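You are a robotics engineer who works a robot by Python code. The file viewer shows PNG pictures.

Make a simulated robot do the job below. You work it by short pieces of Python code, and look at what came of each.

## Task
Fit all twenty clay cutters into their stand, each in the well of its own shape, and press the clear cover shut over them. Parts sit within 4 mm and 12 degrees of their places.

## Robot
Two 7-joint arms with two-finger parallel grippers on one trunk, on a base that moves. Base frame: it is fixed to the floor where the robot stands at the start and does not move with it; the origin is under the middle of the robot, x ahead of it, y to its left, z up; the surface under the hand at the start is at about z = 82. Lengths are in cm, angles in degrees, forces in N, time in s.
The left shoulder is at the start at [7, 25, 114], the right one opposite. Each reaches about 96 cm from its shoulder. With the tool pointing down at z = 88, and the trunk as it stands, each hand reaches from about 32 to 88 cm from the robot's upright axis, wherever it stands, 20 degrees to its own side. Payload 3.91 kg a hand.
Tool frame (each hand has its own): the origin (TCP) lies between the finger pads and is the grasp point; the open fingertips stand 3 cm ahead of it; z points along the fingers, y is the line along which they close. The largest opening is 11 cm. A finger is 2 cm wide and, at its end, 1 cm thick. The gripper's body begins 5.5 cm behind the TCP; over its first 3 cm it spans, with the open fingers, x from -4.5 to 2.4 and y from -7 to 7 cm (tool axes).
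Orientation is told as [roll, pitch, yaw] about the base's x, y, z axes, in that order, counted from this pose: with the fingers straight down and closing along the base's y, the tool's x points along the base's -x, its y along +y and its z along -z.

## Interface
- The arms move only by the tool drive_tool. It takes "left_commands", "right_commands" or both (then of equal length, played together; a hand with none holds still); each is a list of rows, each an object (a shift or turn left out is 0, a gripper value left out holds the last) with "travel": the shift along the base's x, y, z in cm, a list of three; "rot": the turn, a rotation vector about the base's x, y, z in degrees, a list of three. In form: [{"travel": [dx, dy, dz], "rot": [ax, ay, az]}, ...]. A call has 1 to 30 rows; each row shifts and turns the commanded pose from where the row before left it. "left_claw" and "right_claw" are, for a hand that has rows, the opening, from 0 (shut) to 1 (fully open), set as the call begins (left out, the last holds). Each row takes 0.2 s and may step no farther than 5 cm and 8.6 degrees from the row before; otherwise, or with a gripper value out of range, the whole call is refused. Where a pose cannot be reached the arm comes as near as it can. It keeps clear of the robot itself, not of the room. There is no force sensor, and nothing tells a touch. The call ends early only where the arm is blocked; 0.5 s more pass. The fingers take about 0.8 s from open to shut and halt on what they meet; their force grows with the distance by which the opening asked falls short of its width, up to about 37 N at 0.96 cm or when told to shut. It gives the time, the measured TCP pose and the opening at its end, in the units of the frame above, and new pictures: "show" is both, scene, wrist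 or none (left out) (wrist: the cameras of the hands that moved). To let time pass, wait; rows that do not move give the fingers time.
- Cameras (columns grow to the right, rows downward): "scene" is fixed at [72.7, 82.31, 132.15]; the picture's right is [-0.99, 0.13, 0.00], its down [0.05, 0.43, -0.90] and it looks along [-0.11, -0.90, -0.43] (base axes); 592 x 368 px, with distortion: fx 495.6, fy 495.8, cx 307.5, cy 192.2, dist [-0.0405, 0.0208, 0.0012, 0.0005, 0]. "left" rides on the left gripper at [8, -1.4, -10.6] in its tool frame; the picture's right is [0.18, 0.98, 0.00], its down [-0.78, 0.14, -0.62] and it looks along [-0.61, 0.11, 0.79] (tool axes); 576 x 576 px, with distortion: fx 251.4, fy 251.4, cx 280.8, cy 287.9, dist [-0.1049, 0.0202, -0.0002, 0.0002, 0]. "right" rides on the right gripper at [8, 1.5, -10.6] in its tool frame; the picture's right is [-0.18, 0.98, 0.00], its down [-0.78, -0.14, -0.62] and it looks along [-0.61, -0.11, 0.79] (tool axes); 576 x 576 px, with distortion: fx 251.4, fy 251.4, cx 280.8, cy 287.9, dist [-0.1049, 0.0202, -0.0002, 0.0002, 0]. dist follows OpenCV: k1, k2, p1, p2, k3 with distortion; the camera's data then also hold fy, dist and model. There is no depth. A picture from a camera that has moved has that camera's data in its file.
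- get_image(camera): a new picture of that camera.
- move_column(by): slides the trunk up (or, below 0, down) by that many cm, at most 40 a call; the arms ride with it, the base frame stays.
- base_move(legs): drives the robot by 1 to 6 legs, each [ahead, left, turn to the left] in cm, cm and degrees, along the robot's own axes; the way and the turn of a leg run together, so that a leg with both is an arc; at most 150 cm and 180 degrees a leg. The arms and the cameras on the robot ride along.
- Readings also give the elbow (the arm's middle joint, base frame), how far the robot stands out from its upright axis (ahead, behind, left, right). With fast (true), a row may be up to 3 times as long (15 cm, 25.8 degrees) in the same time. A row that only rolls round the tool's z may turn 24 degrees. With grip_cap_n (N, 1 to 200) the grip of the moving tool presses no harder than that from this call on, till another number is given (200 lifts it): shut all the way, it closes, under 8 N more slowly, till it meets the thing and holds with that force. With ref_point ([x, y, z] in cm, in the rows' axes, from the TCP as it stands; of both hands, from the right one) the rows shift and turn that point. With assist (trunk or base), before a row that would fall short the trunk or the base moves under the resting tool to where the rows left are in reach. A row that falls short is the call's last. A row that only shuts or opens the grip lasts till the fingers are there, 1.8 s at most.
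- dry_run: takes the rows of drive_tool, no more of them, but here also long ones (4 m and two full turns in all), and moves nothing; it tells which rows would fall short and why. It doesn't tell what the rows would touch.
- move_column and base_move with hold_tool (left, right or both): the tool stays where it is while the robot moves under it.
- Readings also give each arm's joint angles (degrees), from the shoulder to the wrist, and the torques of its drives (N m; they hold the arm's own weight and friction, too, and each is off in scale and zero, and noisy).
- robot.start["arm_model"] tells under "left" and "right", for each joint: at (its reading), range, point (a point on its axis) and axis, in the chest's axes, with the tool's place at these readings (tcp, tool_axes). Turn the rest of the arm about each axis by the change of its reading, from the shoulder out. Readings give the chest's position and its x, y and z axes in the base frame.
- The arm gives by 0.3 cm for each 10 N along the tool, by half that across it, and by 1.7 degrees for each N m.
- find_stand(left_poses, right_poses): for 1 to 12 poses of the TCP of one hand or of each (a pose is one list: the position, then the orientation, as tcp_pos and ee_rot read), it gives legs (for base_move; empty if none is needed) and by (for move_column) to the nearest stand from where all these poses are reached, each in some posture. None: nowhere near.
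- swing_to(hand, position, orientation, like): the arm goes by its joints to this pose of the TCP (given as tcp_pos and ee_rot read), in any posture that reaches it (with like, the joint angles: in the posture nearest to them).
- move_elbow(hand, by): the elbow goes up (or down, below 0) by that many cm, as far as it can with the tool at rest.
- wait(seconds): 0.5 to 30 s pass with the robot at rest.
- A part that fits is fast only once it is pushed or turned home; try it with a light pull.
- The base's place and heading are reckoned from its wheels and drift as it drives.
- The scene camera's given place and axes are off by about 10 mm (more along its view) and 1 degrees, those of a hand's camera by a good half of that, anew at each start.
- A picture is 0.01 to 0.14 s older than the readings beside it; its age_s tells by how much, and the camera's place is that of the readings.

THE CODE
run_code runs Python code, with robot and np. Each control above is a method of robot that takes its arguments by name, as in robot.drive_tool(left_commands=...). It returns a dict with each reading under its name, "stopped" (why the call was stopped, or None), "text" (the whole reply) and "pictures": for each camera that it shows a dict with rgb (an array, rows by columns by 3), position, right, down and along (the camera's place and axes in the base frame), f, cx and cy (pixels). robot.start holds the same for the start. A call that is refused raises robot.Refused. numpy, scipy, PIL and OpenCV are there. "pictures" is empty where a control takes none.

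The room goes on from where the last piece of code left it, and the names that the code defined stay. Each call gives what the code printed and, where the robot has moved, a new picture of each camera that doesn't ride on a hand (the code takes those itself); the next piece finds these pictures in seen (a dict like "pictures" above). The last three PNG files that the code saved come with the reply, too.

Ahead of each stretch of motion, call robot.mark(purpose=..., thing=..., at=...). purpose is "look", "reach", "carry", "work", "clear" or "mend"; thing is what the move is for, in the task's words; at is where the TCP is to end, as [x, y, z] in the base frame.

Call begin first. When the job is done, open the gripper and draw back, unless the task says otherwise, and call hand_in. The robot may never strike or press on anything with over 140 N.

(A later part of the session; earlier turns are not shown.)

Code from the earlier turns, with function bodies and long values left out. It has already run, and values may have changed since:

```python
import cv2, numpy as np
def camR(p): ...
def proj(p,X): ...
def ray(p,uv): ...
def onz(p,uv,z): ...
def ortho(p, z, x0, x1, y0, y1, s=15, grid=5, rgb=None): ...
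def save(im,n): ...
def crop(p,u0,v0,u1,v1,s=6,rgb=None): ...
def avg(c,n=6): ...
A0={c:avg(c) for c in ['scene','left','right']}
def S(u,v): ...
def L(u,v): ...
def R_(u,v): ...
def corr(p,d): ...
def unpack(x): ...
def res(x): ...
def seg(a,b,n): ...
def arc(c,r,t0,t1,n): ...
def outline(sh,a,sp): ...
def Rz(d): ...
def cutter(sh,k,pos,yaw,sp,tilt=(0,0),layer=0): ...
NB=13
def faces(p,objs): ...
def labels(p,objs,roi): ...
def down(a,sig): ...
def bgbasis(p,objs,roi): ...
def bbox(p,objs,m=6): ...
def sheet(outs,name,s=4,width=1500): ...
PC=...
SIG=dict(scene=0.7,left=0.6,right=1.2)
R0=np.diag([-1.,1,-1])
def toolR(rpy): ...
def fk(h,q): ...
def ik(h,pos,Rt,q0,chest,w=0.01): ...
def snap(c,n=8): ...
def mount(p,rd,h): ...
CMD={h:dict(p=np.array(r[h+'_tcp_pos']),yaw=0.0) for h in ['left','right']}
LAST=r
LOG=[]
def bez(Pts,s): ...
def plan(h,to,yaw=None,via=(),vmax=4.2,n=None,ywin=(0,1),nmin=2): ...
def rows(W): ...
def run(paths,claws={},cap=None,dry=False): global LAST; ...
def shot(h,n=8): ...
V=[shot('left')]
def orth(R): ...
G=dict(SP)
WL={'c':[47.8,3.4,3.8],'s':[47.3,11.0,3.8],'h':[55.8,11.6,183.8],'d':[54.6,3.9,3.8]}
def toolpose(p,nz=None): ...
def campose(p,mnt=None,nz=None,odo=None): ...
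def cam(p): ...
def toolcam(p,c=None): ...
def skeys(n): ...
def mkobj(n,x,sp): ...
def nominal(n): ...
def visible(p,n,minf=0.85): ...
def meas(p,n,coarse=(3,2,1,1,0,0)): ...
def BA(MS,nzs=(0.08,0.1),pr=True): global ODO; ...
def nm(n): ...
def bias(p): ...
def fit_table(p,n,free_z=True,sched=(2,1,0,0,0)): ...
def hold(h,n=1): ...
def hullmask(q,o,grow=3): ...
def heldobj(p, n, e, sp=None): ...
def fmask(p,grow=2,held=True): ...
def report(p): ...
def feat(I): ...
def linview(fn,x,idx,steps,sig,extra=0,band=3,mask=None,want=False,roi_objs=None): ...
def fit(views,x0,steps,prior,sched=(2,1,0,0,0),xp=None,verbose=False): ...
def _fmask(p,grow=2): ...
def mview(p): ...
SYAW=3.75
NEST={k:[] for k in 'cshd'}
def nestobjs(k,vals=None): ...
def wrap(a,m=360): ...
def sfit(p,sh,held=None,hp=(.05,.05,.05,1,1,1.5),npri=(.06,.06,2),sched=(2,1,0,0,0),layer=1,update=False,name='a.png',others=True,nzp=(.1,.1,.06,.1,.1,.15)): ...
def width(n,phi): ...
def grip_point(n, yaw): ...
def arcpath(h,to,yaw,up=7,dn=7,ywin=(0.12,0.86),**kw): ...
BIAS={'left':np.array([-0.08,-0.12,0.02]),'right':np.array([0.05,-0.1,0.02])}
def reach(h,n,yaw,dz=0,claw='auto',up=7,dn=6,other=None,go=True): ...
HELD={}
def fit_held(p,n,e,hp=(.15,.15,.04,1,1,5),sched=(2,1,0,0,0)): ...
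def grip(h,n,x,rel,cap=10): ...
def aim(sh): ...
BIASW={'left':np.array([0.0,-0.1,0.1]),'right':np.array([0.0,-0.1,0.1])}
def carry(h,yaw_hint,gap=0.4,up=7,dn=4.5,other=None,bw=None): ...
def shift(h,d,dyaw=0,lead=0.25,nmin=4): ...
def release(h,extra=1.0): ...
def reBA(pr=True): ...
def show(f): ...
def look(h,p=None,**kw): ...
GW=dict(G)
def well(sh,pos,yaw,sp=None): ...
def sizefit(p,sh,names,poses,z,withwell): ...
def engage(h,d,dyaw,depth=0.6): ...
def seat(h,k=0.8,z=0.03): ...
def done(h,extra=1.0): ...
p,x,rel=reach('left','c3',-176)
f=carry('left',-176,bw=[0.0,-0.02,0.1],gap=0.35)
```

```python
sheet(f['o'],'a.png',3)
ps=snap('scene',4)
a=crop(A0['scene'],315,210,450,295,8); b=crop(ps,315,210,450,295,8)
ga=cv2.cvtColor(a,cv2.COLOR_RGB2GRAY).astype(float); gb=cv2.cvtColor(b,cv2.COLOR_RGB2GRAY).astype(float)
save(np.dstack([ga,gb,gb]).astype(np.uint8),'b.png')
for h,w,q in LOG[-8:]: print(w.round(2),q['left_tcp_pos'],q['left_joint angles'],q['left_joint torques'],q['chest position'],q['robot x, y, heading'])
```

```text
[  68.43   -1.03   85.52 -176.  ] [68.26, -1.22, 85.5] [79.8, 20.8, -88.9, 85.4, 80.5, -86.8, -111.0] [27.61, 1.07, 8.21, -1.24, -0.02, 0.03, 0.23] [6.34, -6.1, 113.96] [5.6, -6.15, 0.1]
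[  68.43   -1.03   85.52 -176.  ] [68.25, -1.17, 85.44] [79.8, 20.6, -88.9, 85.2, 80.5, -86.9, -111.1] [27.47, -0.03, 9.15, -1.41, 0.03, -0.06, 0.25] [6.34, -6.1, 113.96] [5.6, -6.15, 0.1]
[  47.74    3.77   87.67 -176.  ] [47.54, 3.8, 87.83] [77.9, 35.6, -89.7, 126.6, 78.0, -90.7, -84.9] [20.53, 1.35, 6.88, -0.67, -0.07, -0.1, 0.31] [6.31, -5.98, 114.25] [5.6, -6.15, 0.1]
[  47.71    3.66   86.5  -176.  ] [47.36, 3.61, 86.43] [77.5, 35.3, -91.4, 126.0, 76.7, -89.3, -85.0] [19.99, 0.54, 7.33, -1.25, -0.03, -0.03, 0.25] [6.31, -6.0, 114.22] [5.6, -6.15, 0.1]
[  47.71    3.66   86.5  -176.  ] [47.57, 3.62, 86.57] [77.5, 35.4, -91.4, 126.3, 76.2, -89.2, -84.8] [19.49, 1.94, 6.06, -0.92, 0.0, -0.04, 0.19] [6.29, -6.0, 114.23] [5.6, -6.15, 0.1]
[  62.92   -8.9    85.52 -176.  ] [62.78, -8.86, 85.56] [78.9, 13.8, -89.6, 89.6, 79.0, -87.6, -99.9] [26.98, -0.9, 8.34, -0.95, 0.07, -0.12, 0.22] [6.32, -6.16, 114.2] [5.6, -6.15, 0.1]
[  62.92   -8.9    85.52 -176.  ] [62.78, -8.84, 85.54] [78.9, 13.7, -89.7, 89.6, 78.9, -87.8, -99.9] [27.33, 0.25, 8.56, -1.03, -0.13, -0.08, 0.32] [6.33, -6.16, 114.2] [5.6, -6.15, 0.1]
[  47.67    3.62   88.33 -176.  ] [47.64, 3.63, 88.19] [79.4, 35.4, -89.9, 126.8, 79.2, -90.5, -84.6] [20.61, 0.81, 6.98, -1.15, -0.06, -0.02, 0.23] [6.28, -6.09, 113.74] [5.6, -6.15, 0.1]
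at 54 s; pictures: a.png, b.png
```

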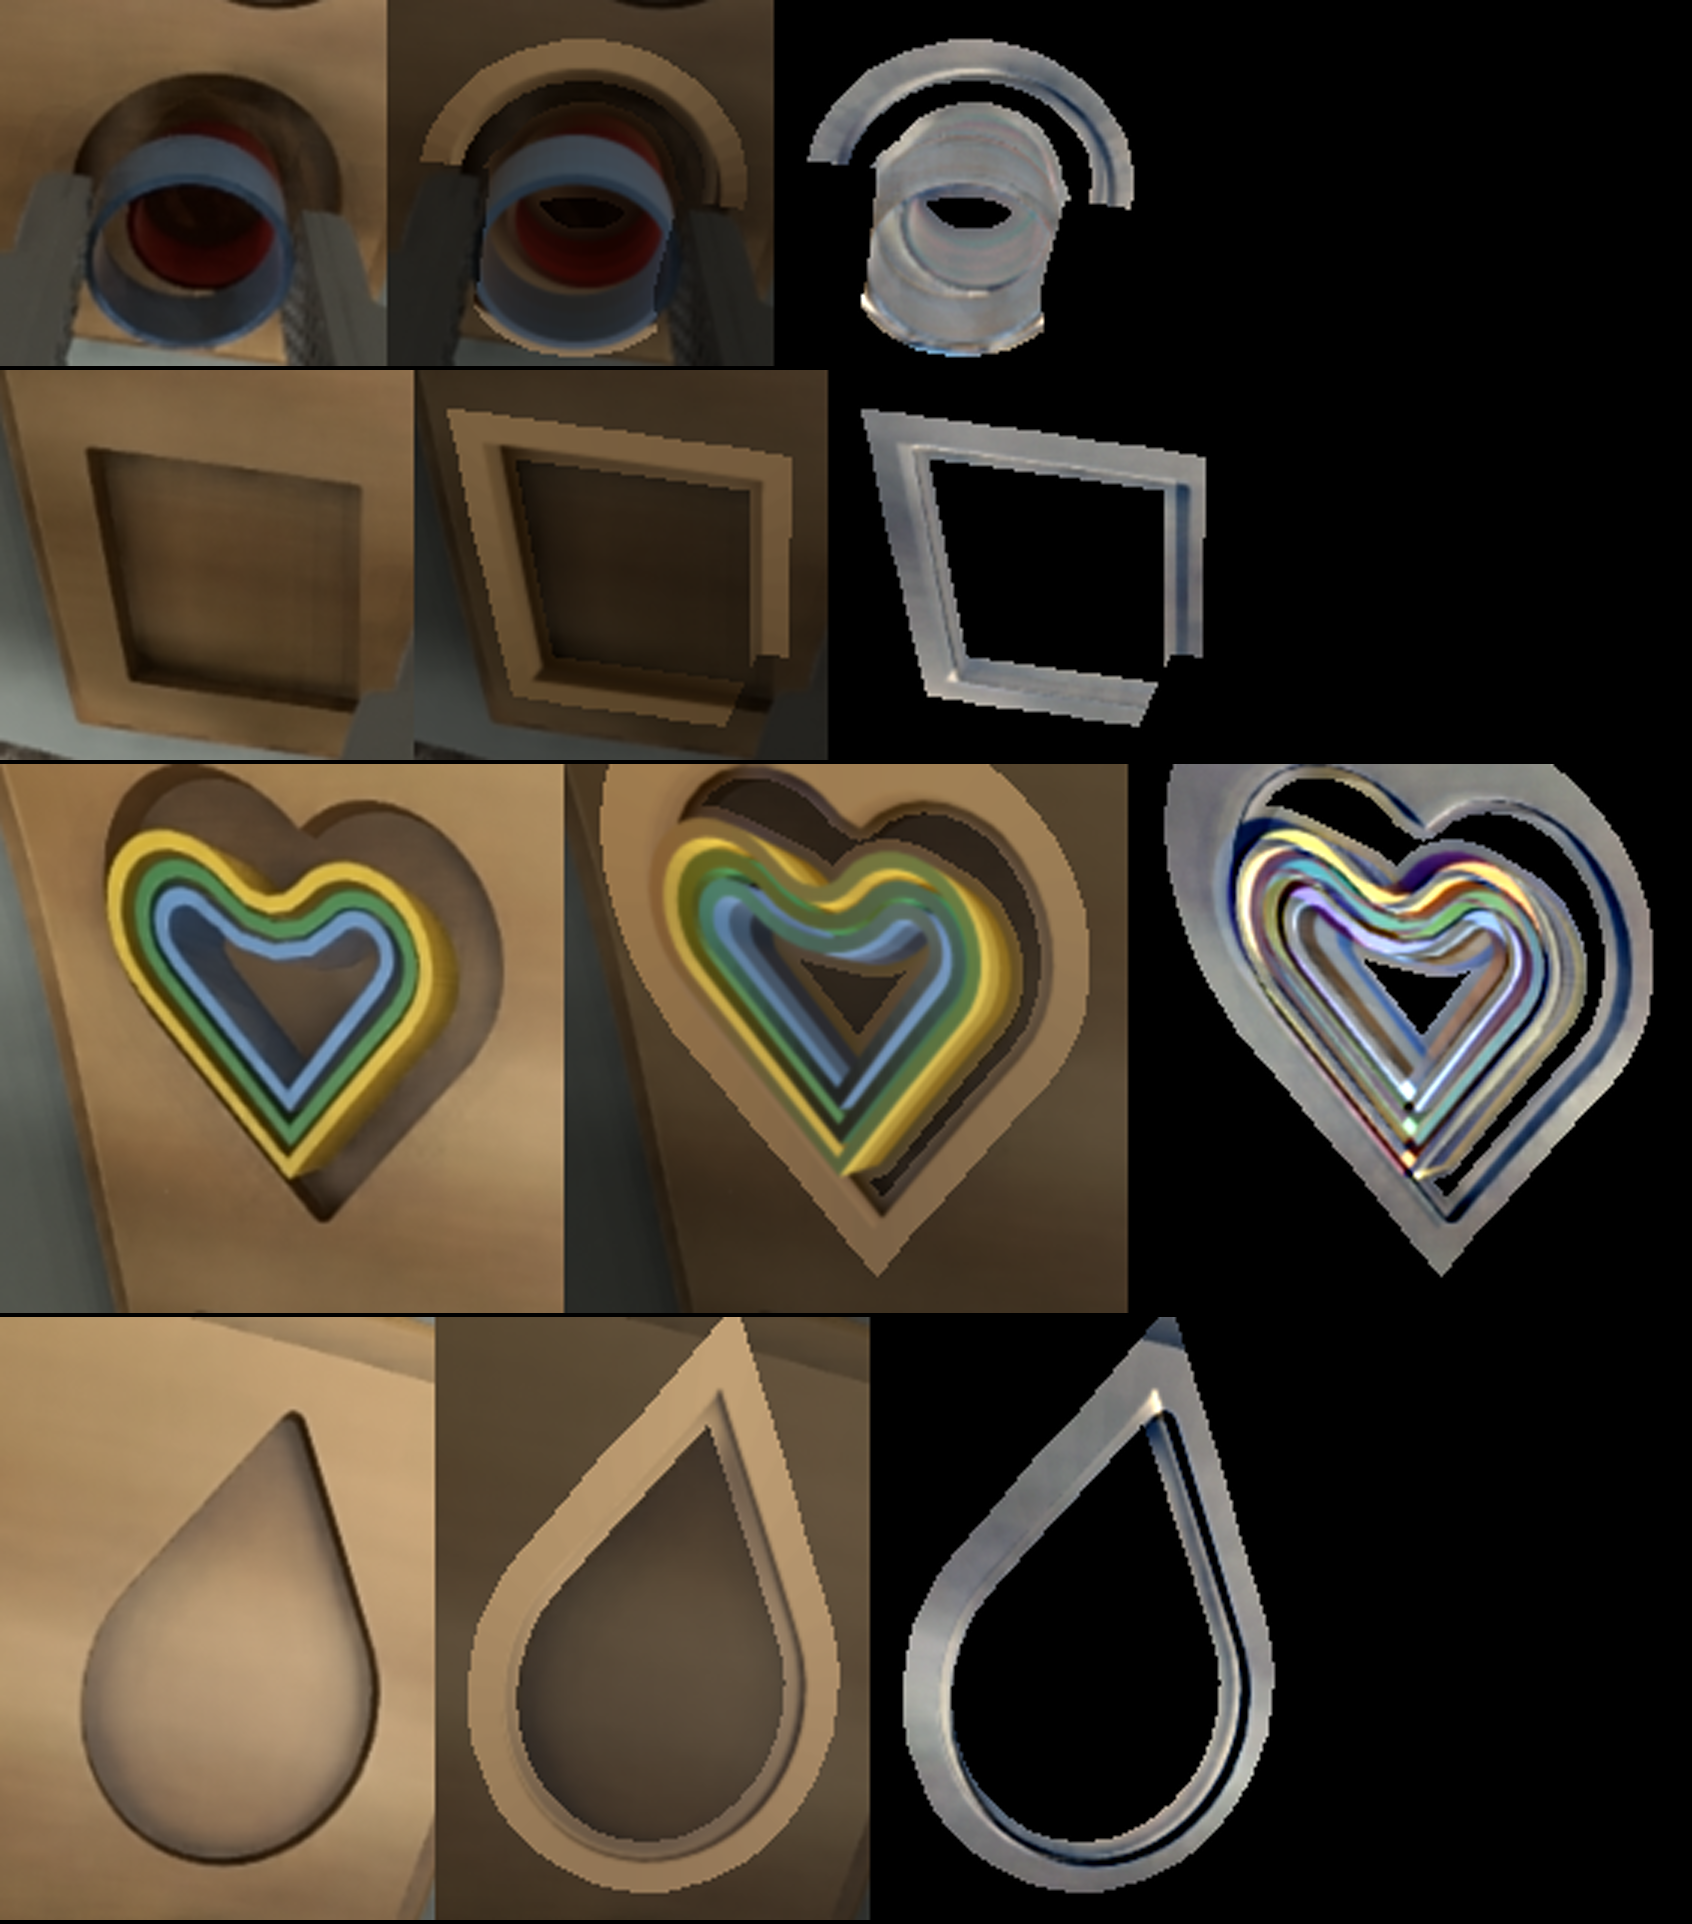

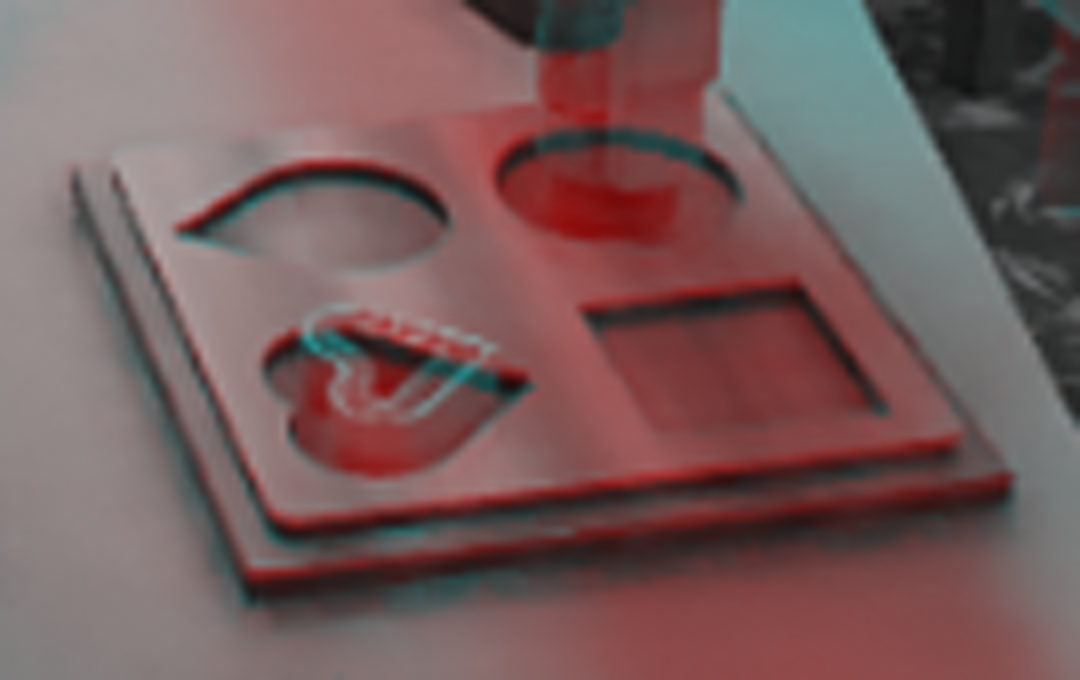

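```python
def faces(p,objs):
    Q=[];key=[];F=[];vis=[]
    for j,o in enumerate(objs):
        n=len(o['o']); nx=np.roll(np.arange(n),-1)
        W=lambda P2,z:np.c_[P2,np.full(n,z)]@o['R'].T+o['pos']
        zs=[0,o['h']*0.4,o['h']*0.75,o['h']]
        P3=np.array([[W(o[s],z) for z in zs] for s in 'oi']); U=proj(p,P3)
        ref=(P3[0,3]+P3[1,3])/2; mid=(ref+ref[nx])/2; base=-np.hypot(*(mid-p['position'])[:,:2].T)
        ks=(0,-300,0) if o['well'] else ((1000,1000,1300) if o['layer']>0 else ((600,-150,700) if o.get('held') else (0,0,400)))
        for s in (0,1):
            e=P3[s,0][nx]-P3[s,0]; nr=np.c_[e[:,1],-e[:,0]]*(1 if s==0 else -1); ln=np.linalg.norm(nr,axis=1); nr=nr/np.maximum(ln,1e-9)[:,None]
            v=(((p['position']-P3[s,0])[:,:2]*nr).sum(1)>0)&(ln>1e-6)
            if o['well'] and s==0: v[:]=False
            for l in range(3):
                Q.append(np.stack([U[s,l],U[s,l][nx],U[s,l+1][nx],U[s,l+1]],1)); key.append(base+ks[s]); vis.append(v)
                f=np.zeros((n,NB*len(objs))); b=j*NB+3+5*s; f[:,b]=1; f[:,b+1:b+3]=nr; f[:,b+3]=l-1; f[:,b+4]=nr[:,0]*nr[:,1]; F.append(f)
        Q.append(np.stack([U[0,3],U[0,3][nx],U[1,3][nx],U[1,3]],1)); key.append(base+(np.where(v,-250,200) if o['well'] else ks[2])); vis.append(np.ones(n,bool))
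        f=np.zeros((n,NB*len(objs))); f[:,j*NB]=1; dd=(mid-o['pos'])[:,:2]/3; f[:,j*NB+1:j*NB+3]=dd; F.append(f)
    return np.concatenate(Q),np.concatenate(key),np.concatenate(F),np.concatenate(vis)
def heldobj(p,n,e,sp=None):
    t,R=toolpose(p); o=cutter(n[0],int(n[1]),(0,0,0),e[5],sp or G,e[3:5],layer=1); o['R']=R@R0@o['R']; o['pos']=t+R@np.array(e[:3]); o['held']=True; return o
def standfit(p,ks,nests=True):
    q=cam(p); C=np.mean([WL[k][:2] for k in WL],0); m=fmask(p)
    def mv(ob,x):
        out=[]
        for o in ob:
            o=dict(o); o['pos']=np.r_[C+x[:2],0]+Rz(x[2])@(o['pos']-np.r_[C,0]); o['R']=Rz(x[2])@o['R']; out.append(o)
        return out
    vs=[dict(fn=lambda x,ob=(nestobjs(k) if nests else nestobjs(k)[:1]):(q,mv(ob,x)),sig=SIG[p['cam']],mask=m) for k in ks]
    x,sd,o,_=fit(vs,[0,0,0],[.04,.05,.3],[1,1,3],sched=(3,3,2,1,1,0,0,0) if p['cam']!='scene' else (1,0,0,0,0)); return x,sd,o
def movestand(x):
    global SYAW
    C=np.mean([WL[k][:2] for k in WL],0); SYAW+=x[2]
    for k in WL:
        WL[k]=list(C+x[:2]+Rz(x[2])[:2,:2]@(np.array(WL[k][:2])-C))+[WL[k][2]+x[2]]
        for e in NEST[k]: e[1:]=list(C+x[:2]+Rz(x[2])[:2,:2]@(np.array(e[1:3])-C))+[e[3]+x[2]]
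ps['cam']='scene'
xa=standfit(A0['scene'],'sdh',False)[0]; xb,sd,o=standfit(ps,'sdh'); print('scene',xa.round(2),xb.round(2),sd.round(2))
pc=f['p']; pc['nz']=np.zeros(6); xc,sd,o=standfit(pc,'sdh'); print('wrist',xc.round(2),sd.round(3),[round(q['rms'],1) for q in o]); sheet(o,'b.png',2)
pr_=V[-3]; pr_['nz']=np.zeros(6); print('at release',standfit(pr_,'sdh')[0].round(2))
pr_=V[-4]; pr_['nz']=np.zeros(6); print('before',standfit(pr_,'sdh')[0].round(2))
```

```text
scene [ 0.03  0.04 -0.1 ] [ 0.02 -0.26  0.39] [0.01 0.01 0.1 ]
wrist [-0.07 -0.45  0.38] [0.001 0.001 0.008] [7.6, 11.2, 9.2]
at release [-0.12 -0.16  0.28]
before [-0.09  0.   -0.22]
at 54 s; pictures: b.png
```

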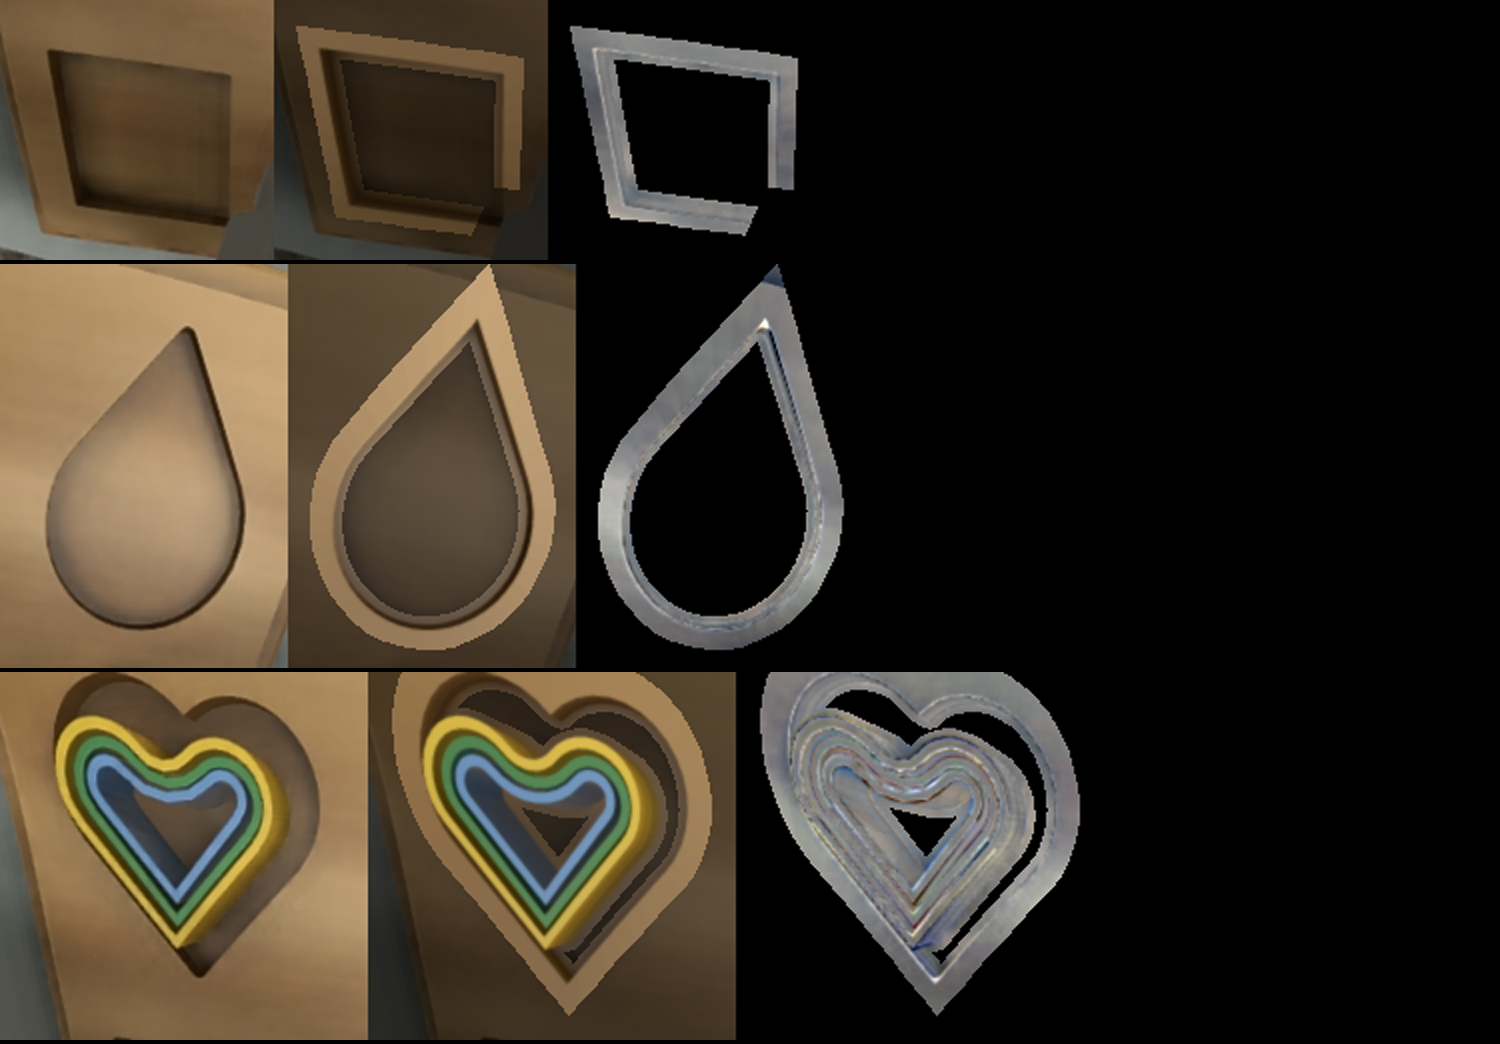

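```python
movestand(np.array([-0.01,-0.31,0.52])); GZ=4.0
f=look('left',p=pc,sched=(3,2,1,1,0,0,0),npri=(.1,.1,2))
```

```text
nz [0.08 0.13 0.01 0.03 0.1  0.11] bias [ 0.11 -0.01 -0.06] 0.22 rms [8.5, 7.4, 9.3, 11.1]
  c4 off [ 0.137 -0.012]  moved [ 0.07 -0.02  0.  ] sd [0.008 0.008 0.001]
  held c3 e [-0.09  0.02  3.7   0.07  0.54  0.  ] sd [0.01 0.   0.01 0.12 0.14 0.  ] off [0.152 0.369 1.771]  lean [-0.6 -0.2]
  to nest [-0.015 -0.381  0.   ] gap 0.2
at 54 s; pictures: a.png
```

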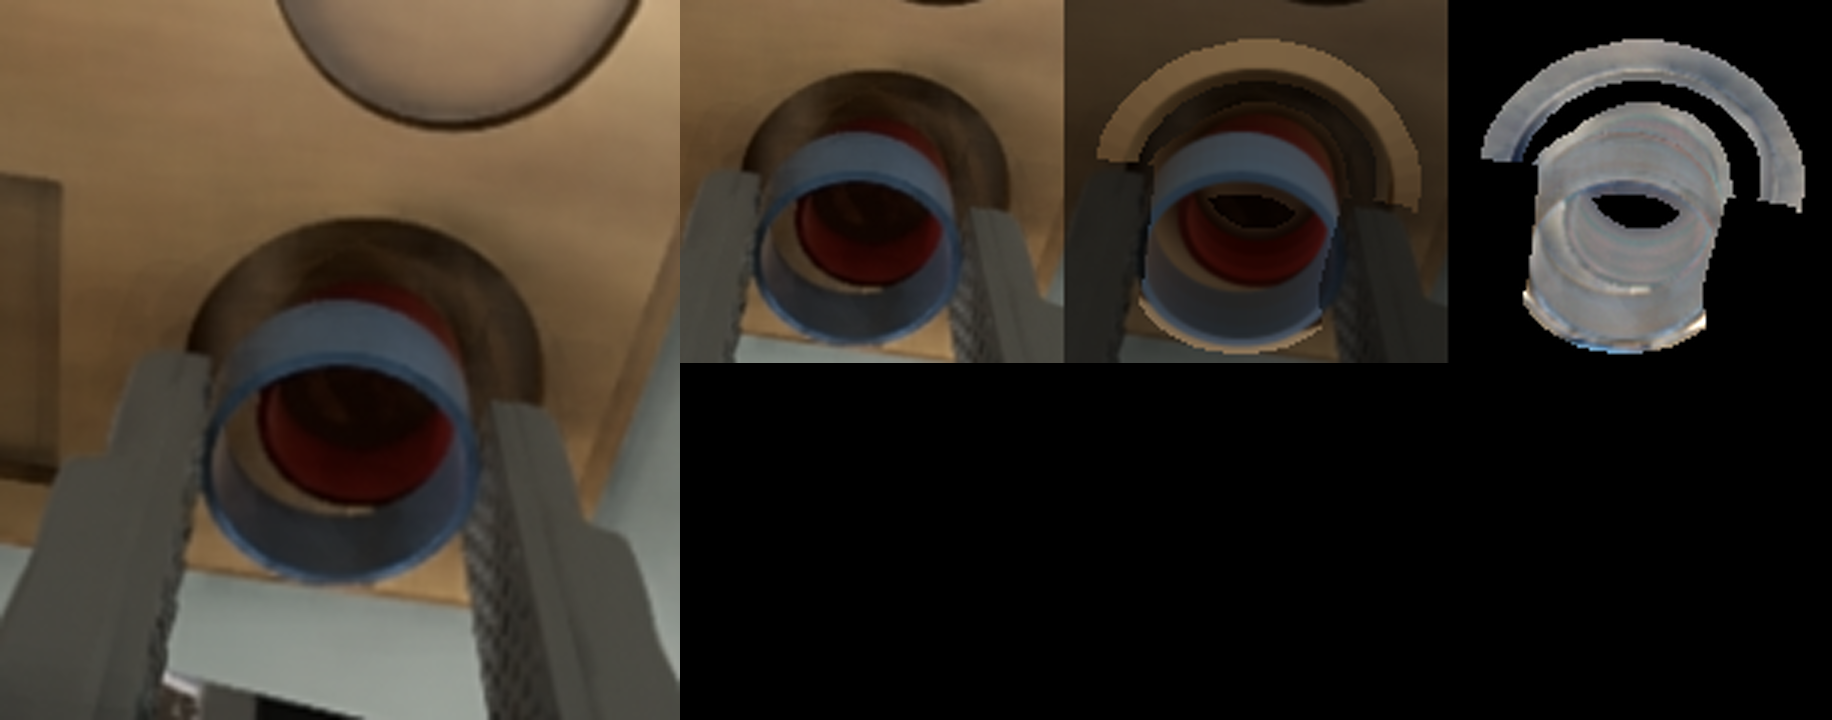

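```python
NEST['c'][0][1:3]=list(f['nest'][0][:2]); HELD['left']['e']=f['e']
shift('left',[-0.015,-0.38,0.03],nmin=3)
f=look('left')
```

```text
left t=54.5 cmd [  47.65    3.24   88.36 -176.  ] err [-0.03  0.02  0.05] rot [-0.2, 0.1, -175.8] grip 3.82 j7 -84.1 chestz 113.74
  torq [21.14, 1.14, 7.86, -1.48, 0.13, -0.11, 0.23]
 nz [ 0.06  0.01 -0.17  0.05  0.05  0.18] bias [ 0.09 -0.09 -0.11] 0.2 rms [9.8, 7.5, 9.7, 11.3]
  c4 off [0.128 0.026]  moved [-0.01  0.04  0.  ] sd [0.007 0.007 0.001]
  held c3 e [-0.1   0.01  3.71 -0.04  0.36  0.  ] sd [0.01 0.   0.01 0.12 0.12 0.  ] off [ 0.112 -0.08   1.755]  lean [-0.4 -0.3]
  to nest [0.016 0.106 0.   ] gap 0.18
at 55 s; pictures: scene, a.png
```

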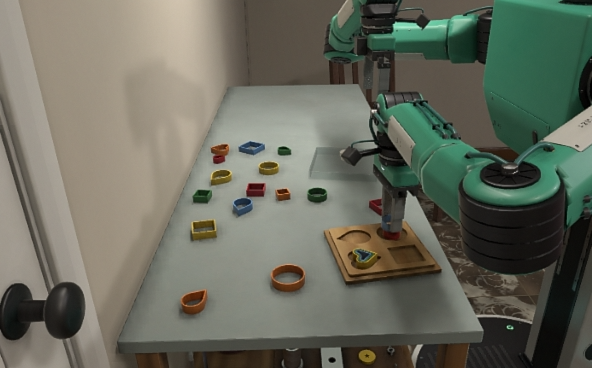

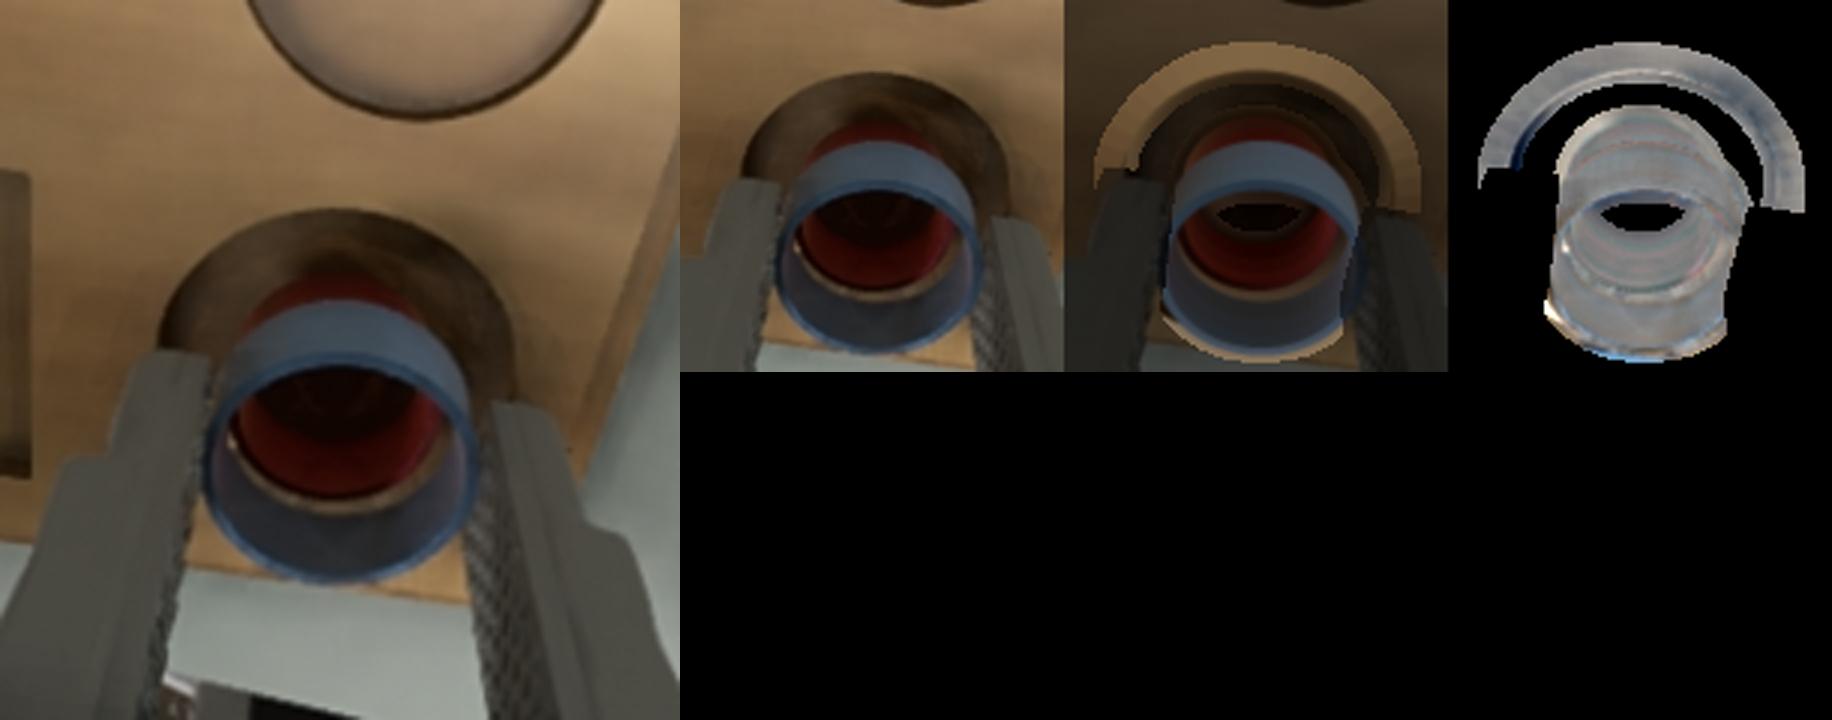

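```python
f=engage('left',[0.015,0.085],0,depth=0.5)
```

```text
left t=55.6 cmd [  47.67    3.32   87.68 -176.  ] err [-0.06 -0.16 -0.08] rot [-0.3, 0.0, -175.9] grip 3.82 j7 -84.3 chestz 113.74
  torq [21.14, 2.15, 7.42, -1.3, -0.03, -0.02, 0.22]
 nz [ 0.1  -0.12 -0.01  0.03  0.12  0.03] bias [ 0.04 -0.12  0.07] 0.18 rms [10.9, 7.8, 9.7, 10.7]
  c4 off [ 0.089 -0.012]  moved [-0.05 -0.    0.  ] sd [0.009 0.007 0.001]
  held c3 e [-0.06  0.01  3.62 -0.11  0.72  0.  ] sd [0.01 0.   0.01 0.12 0.19 0.  ] off [ 0.107 -0.024  1.337]  lean [-0.7 -0.4]
  to nest [-0.019  0.011  0.   ] gap -0.24
  slip [ 0.04 -0.01 -0.08 -0.07  0.36  0.  ]
at 56 s; pictures: scene, a.png
```

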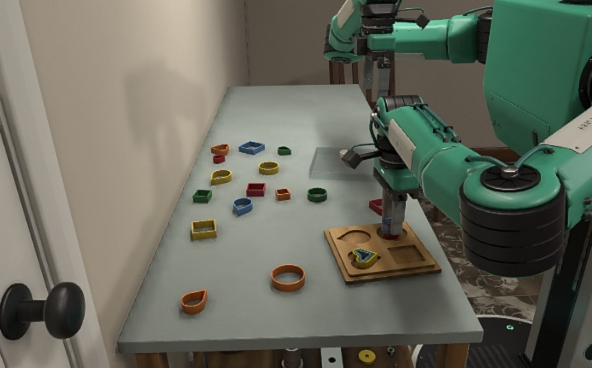

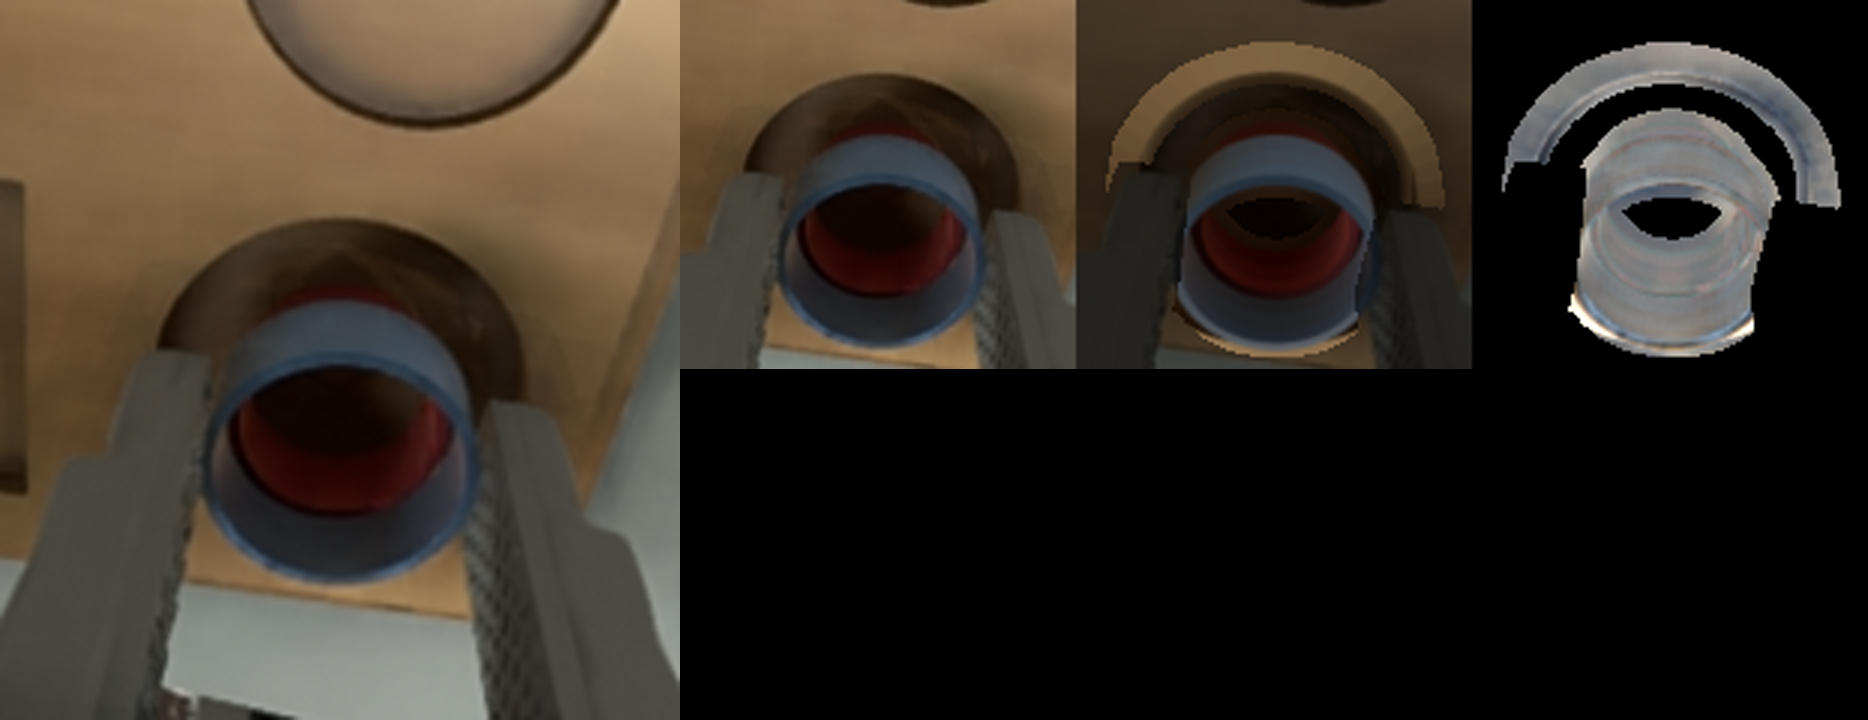

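```python
def well(sh,pos,yaw,sp=None):
    sp=GW; return dict(o=outline(sh,-sp['wc']-0.75,sp),o2=outline(sh,-sp['wc']-2.2,sp),i=outline(sh,-sp['wc'],sp),h=sp['wd'],pos=np.array(pos,float),R=Rz(yaw),well=True,layer=0)
_faces=faces
def faces(p,objs): return _faces(p,[dict(o,o=o['o2']) if 'o2' in o else o for o in objs])
def seat(h,k=0.8):
    H=HELD[h]; f=H['f']; n=H['n']; w=np.array(WL[n[0]]); t,R=toolpose(f['p'])
    dy=0 if n[0]=='c' else -k*wrap(f['yaw']-w[2],90 if n[0]=='s' else 360)
    zt=G['zw']+max(H['e'][2]+0.08,4.05)
    shift(h,np.r_[k*(w[:2]-f['pos'][:2]),zt-t[2]],dy)
f=look('left',p=f['p'],layer=0,hp=(.1,.04,.2,.15,4,2))
seat('left'); g=done('left')
```

```text
nz [ 0.09 -0.12 -0.06  0.18  0.01  0.05] bias [ 0.04 -0.13  0.02] 0.2 rms [10.8, 7.8, 9.7, 10.6]
  c4 off [0.138 0.007]  moved [0.   0.02 0.  ] sd [0.009 0.008 0.001]
  held c3 e [-0.12  0.02  3.74 -0.04  0.52  0.  ] sd [0.01 0.   0.01 0.12 0.18 0.  ] off [ 0.054 -0.038  1.17 ]  lean [-0.6 -0.5]
  to nest [0.084 0.045 0.   ] gap -0.4
left t=56.6 cmd [  47.62    3.35   86.82 -176.  ] err [-0.09  0.04 -0.05] rot [-0.2, 0.1, -175.9] grip 3.82 j7 -84.5 chestz 113.74
  torq [20.86, 2.08, 7.7, -0.66, -0.03, -0.03, 0.18]
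left t=57.2 cmd [  47.62    3.35   86.82 -176.  ] err [-0.19 -0.05  0.03] rot [-0.2, 0.0, -175.9] grip 4.8 j7 -84.6 chestz 113.74
 nz [ 0.17  0.   -0.16  0.05 -0.01  0.15] bias [ 0.09 -0.12 -0.05] 0.21 rms [11.4, 8.2, 9.7, 10.8]
  c4 off [ 0.163 -0.038]  moved [ 0.03 -0.03  0.  ] sd [0.01  0.008 0.001]
  c3 off [ 0.061 -0.021]  moved [ 0.05 -0.01  0.  ] sd [0.004 0.004 0.001]
at 57 s; pictures: scene, a.png, c.png
```

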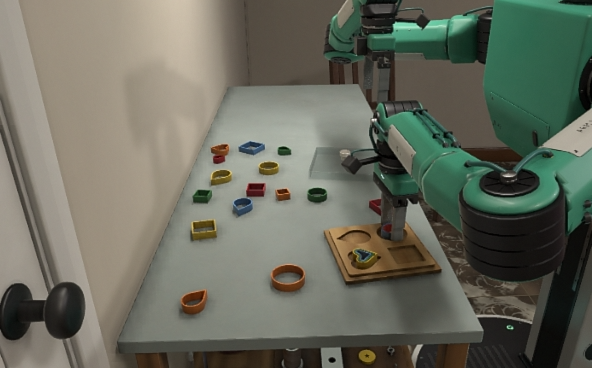

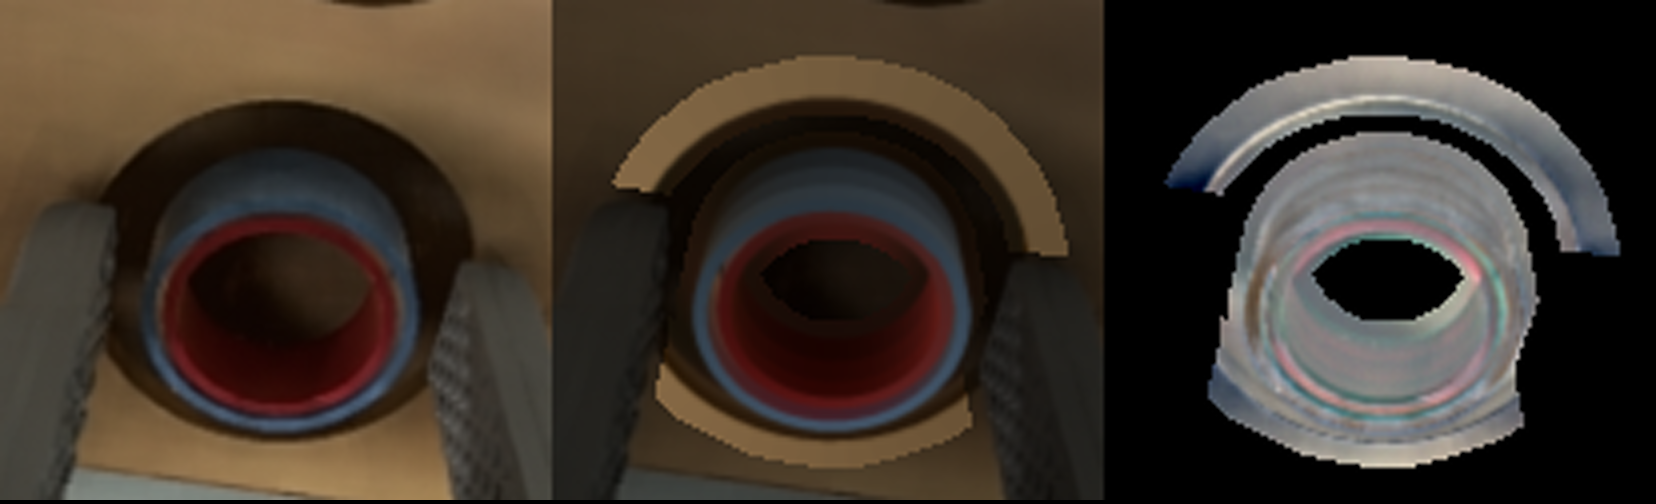

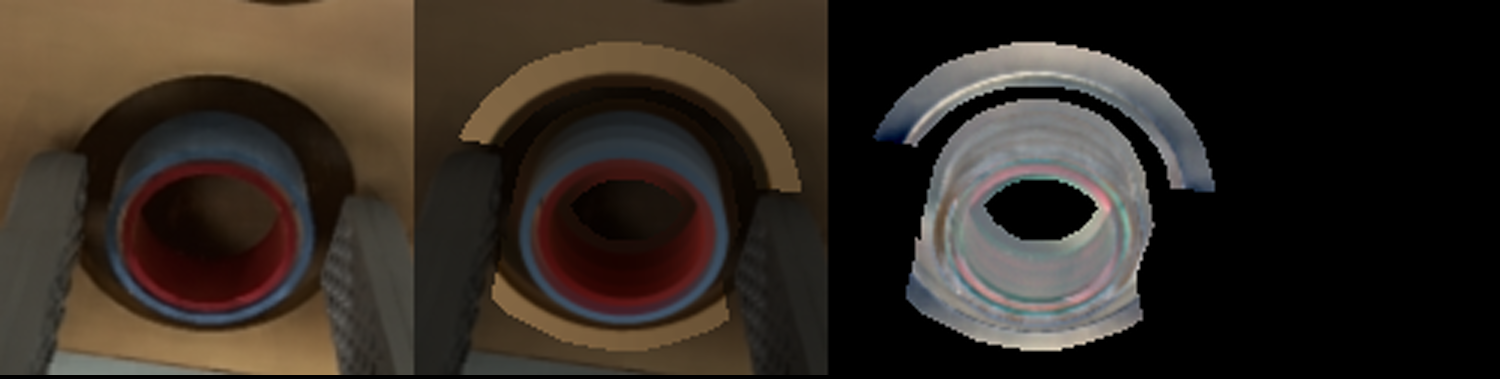

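```python
q=cam(A0['scene']); E=onz(q,[(119.5,341.5),(170,216.5),(208.5,130.5)],G['zt']); print('back edge',E.round(1).tolist())
NEST['c'][0][1:3]=list(np.array(WL['c'][:2])+[0.1,-0.02])
c=CMD['left']['p']; Wl=plan('left',[50,38,103],-105,via=[c+[0,0,5],c+[0,0,10],[49,25,101]],ywin=(0.12,1))
p,x,rel=reach('right','s4',PC['s4'][2],up=0,dn=8,other={'left':Wl})
```

```text
back edge [[93.8, 25.1, 81.8], [91.2, -12.3, 81.8], [86.3, -67.7, 81.8]]
s4 width 2.76 rows 10 every row is in reach
right t=61.2 cmd [ 66.83 -17.69  85.77   9.29] err [-0.13 -0.07 -0.08] rot [-0.1, -0.1, 9.2] grip 4.93 j7 -127.1 chestz 113.95
left t=61.2 cmd [  50.   38.  103. -105.] err [ 0.02 -0.17 -0.03] rot [-0.1, -0.1, -105.0] grip 4.8 j7 -67.2 chestz 113.95
 fit [ 66.85 -17.93  81.88   8.89] was [ 66.88 -17.79   9.29] rel [ 0.07 -0.03  3.86] rms 9.1
at 61 s; pictures: scene, b.png, a.png
```

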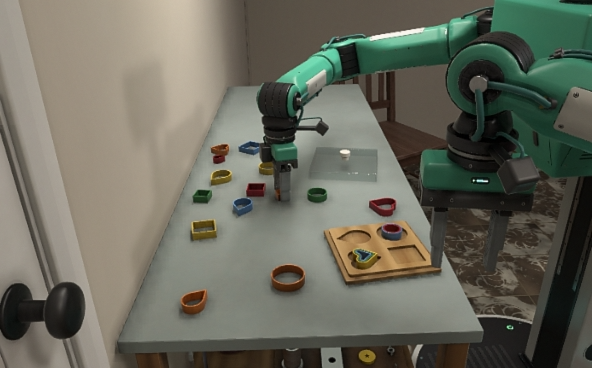

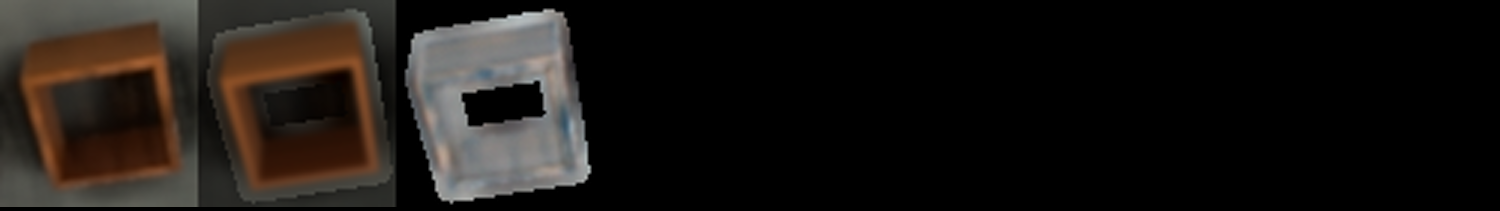

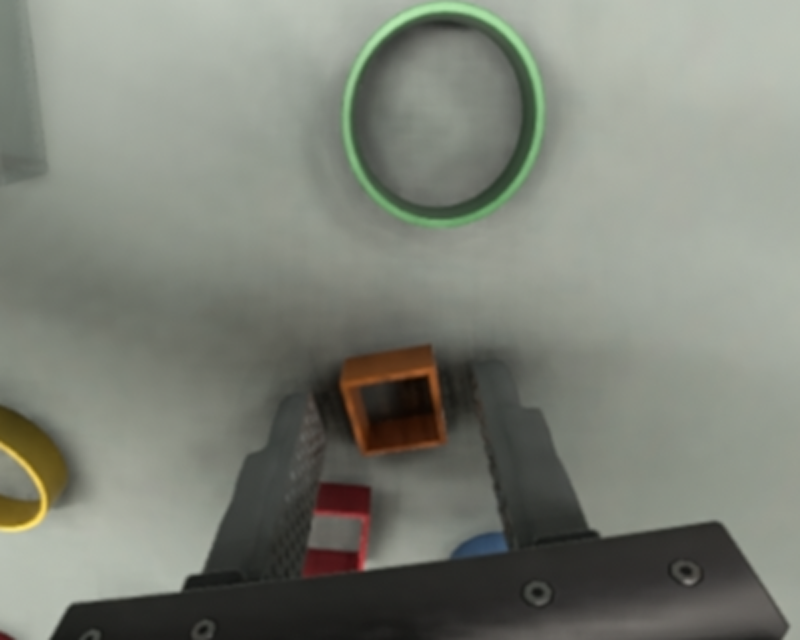

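```python
GONE=lambda:{e[0] for k in NEST for e in NEST[k]}|{H['n'] for H in HELD.values()}
def obstacles():
    ob=[]
    for n,v in PC.items():
        if n not in GONE(): ob.append((n,outline(n[0],int(n[1])*G['pitch'],G)@Rz(v[2])[:2,:2].T+v[:2],G['zt']+G['h']))
    for k in NEST:
        if NEST[k]: e=NEST[k][-1]; ob.append(('nest '+k,outline(k,int(e[0][1])*G['pitch'],G)@Rz(e[3])[:2,:2].T+e[1:3],G['zw']+G['h']))
    C=np.mean([WL[k][:2] for k in WL],0)+[0.25,0]; sq=np.array([[1,1],[-1,1],[-1,-1],[1,-1.]])
    ob.append(('stand',sq*8.8@Rz(SYAW)[:2,:2].T+C,G['zw']+0.57))
    ob.append(('cover',sq*8.8@Rz(-13)[:2,:2].T+[50.3,-32.3],G['zt']+2.6)); ob.append(('knob',sq*1.3+[50.3,-32.3],G['zt']+5))
    return ob
def clearance(h,W,w):
    s=np.linspace(0,len(W)-1,(len(W)-1)*6+1); Wd=np.stack([np.interp(s,np.arange(len(W)),W[:,k]) for k in range(4)],1); worst={}
    ws=np.atleast_1d(w); F=np.array([[x,sg*(ww/2+y),3.25] for ww in ws for x in(-1,0,1) for y in(0,1) for sg in(-1,1)]); sets=[F]
    if h in HELD:
        n,e=HELD[h]['n'],HELD[h]['e']; o=outline(n[0],int(n[1])*G['pitch'],G)[::2]; sets.append(np.c_[o,np.zeros(len(o))]@(R0@Rz(e[5])).T+e[:3])
    for n,poly,zt in obstacles():
        poly=poly.astype(np.float32); cen=poly.mean(0); rad=np.linalg.norm(poly-cen,axis=1).max()
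        for q in Wd:
            if np.linalg.norm(q[:2]-cen)>rad+8: continue
            for Pt in sets:
                X=Pt@toolR([0,0,q[3]]).T+q[:3]; dz=X[0,2]-zt
                if dz>1.5: continue
                d=max(0,min(-cv2.pointPolygonTest(poly,(float(a),float(b)),True) for a,b in X[:,:2])); d=np.hypot(d,max(dz,0))
                worst[n]=min(worst.get(n,9),round(float(d),2))
    B=np.array([[x,y,0] for x,y in[(-4.5,-2.3),(-4.5,2.3),(-2.4,-7),(-2.4,7),(2.4,7),(2.4,-7),(10.5,-3.5),(10.5,3.5)]])
    worst['wall']=round(min(float((92.0+0.075*X[:,1]-X[:,0]).min()) for X in[B@toolR([0,0,q[3]]).T+q[:3] for q in Wd]),1)
    return {k:v for k,v in worst.items() if v<(1.5 if k!='wall' else 6)}
def reach(h,n,yaw,dz=0,claw='auto',up=7,dn=6,other=None,go=True,ywin=(0.12,0.86)):
    g,w=grip_point(n,yaw); to=np.r_[g,G['zt']+GZ+dz]-BIAS[h]
    W=arcpath(h,to,yaw,up,dn,ywin=ywin); paths={h:W}; paths.update(other or {}); w0=LAST[h+'_grip_width']
    cl=w0 if claw is None else (w+2.2 if claw=='auto' else claw); C=clearance(h,W,cl)
    t=run(paths,dry=True); print(n,'width',round(w,2),'rows',len(W)-1,t,C)
    assert 'every row is in reach' in t and all(v>=0.2 for k,v in C.items() if k!='stand')
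    if not go: return W
    robot.mark(purpose='reach',thing=nm(n),at=(to-[0,0,dz]).round(1).tolist())
    run(paths,{} if claw is None else {h:cl})
    p=shot(h); V.append(p); x,sd,o,rel=fit_table(p,n,sched=(3,2,1,0,0,0)); print(' fit',x.round(2),'was',np.round(PC[n],2),'rel',rel.round(2),'rms',round(o[0]['rms'],1))
    a=crop(p,80,60,480,380,2); b=cv2.resize(o[0]['img'],None,fx=3,fy=3,interpolation=cv2.INTER_CUBIC); H=max(a.shape[0],b.shape[0])
    save(np.hstack([np.pad(i,((0,H-i.shape[0]),(0,0),(0,0))) for i in(a,b)]),'a.png')
    return p,x,rel
def carry(h,yaw_hint,gap=0.4,up=7,dn=4.5,other=None,bw=None,ywin=(0.05,0.88)):
    n,e=HELD[h]['n'],HELD[h]['e']; a=aim(n[0])
    yaw=yaw_hint if n[0]=='c' else yaw_hint+wrap(a[2]-e[5]-yaw_hint,90 if n[0]=='s' else 360)
    z=G['zw']+(G['h']+gap if NEST[n[0]] else 1.2)
    to=np.r_[a[:2],z]-toolR([0,0,yaw])@e[:3]-(BIASW[h] if bw is None else np.array(bw))
    W=arcpath(h,to,yaw,up,dn,ywin=ywin); paths={h:W}; paths.update(other or {}); t=run(paths,dry=True); C=clearance(h,W,HELD[h]['w']); print('rows',len(W)-1,t,C)
    assert 'every row is in reach' in t and all(v>=0.2 for v in C.values())
    robot.mark(purpose='carry',thing=nm(n),at=np.r_[to[:2],G['zw']+e[2]].round(1).tolist())
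    run(paths); return look(h,sched=(3,2,1,0,0,0))
e=grip('right','s4',x,rel)
assert abs(HELD['right']['w']-2.76)<0.25
f=carry('right',4,bw=[-0.05,-0.1,0.0]); sheet(f['o'],'b.png',2)
```

```text
right t=62.9 cmd [ 66.83 -17.69  85.77   9.29] err [-0.16 -0.04 -0.03] rot [-0.1, 0.3, 9.3] grip 2.74 j7 -127.2 chestz 113.96
 in hand [ 0.05 -0.04  3.84 -0.18 -0.09 -0.11] sd [0.02 0.01 0.03 0.14 0.2  0.22] rms 8.7
rows 12 every row is in reach {'stand': 0.63}
right t=65.7 cmd [47.09 10.92 87.83  4.38] err [-0.11  0.09  0.03] rot [-0.2, 0.0, 4.6] grip 2.74 j7 -83.6 chestz 114.1
 nz [ 0.09 -0.08  0.   -0.09  0.06  0.11] bias [ 0.05 -0.02 -0.06] 0.29 rms [9.1, 7.3, 9.1, 4.5]
  held s4 e [ 0.11  0.02  3.73 -0.29 -0.53  1.91] sd [0.02 0.01 0.03 0.15 0.21 0.41] off [0.041 0.104 1.25 ] 2.3 lean [-0.5  0.6]
at 66 s; pictures: scene, a.png, b.png
```

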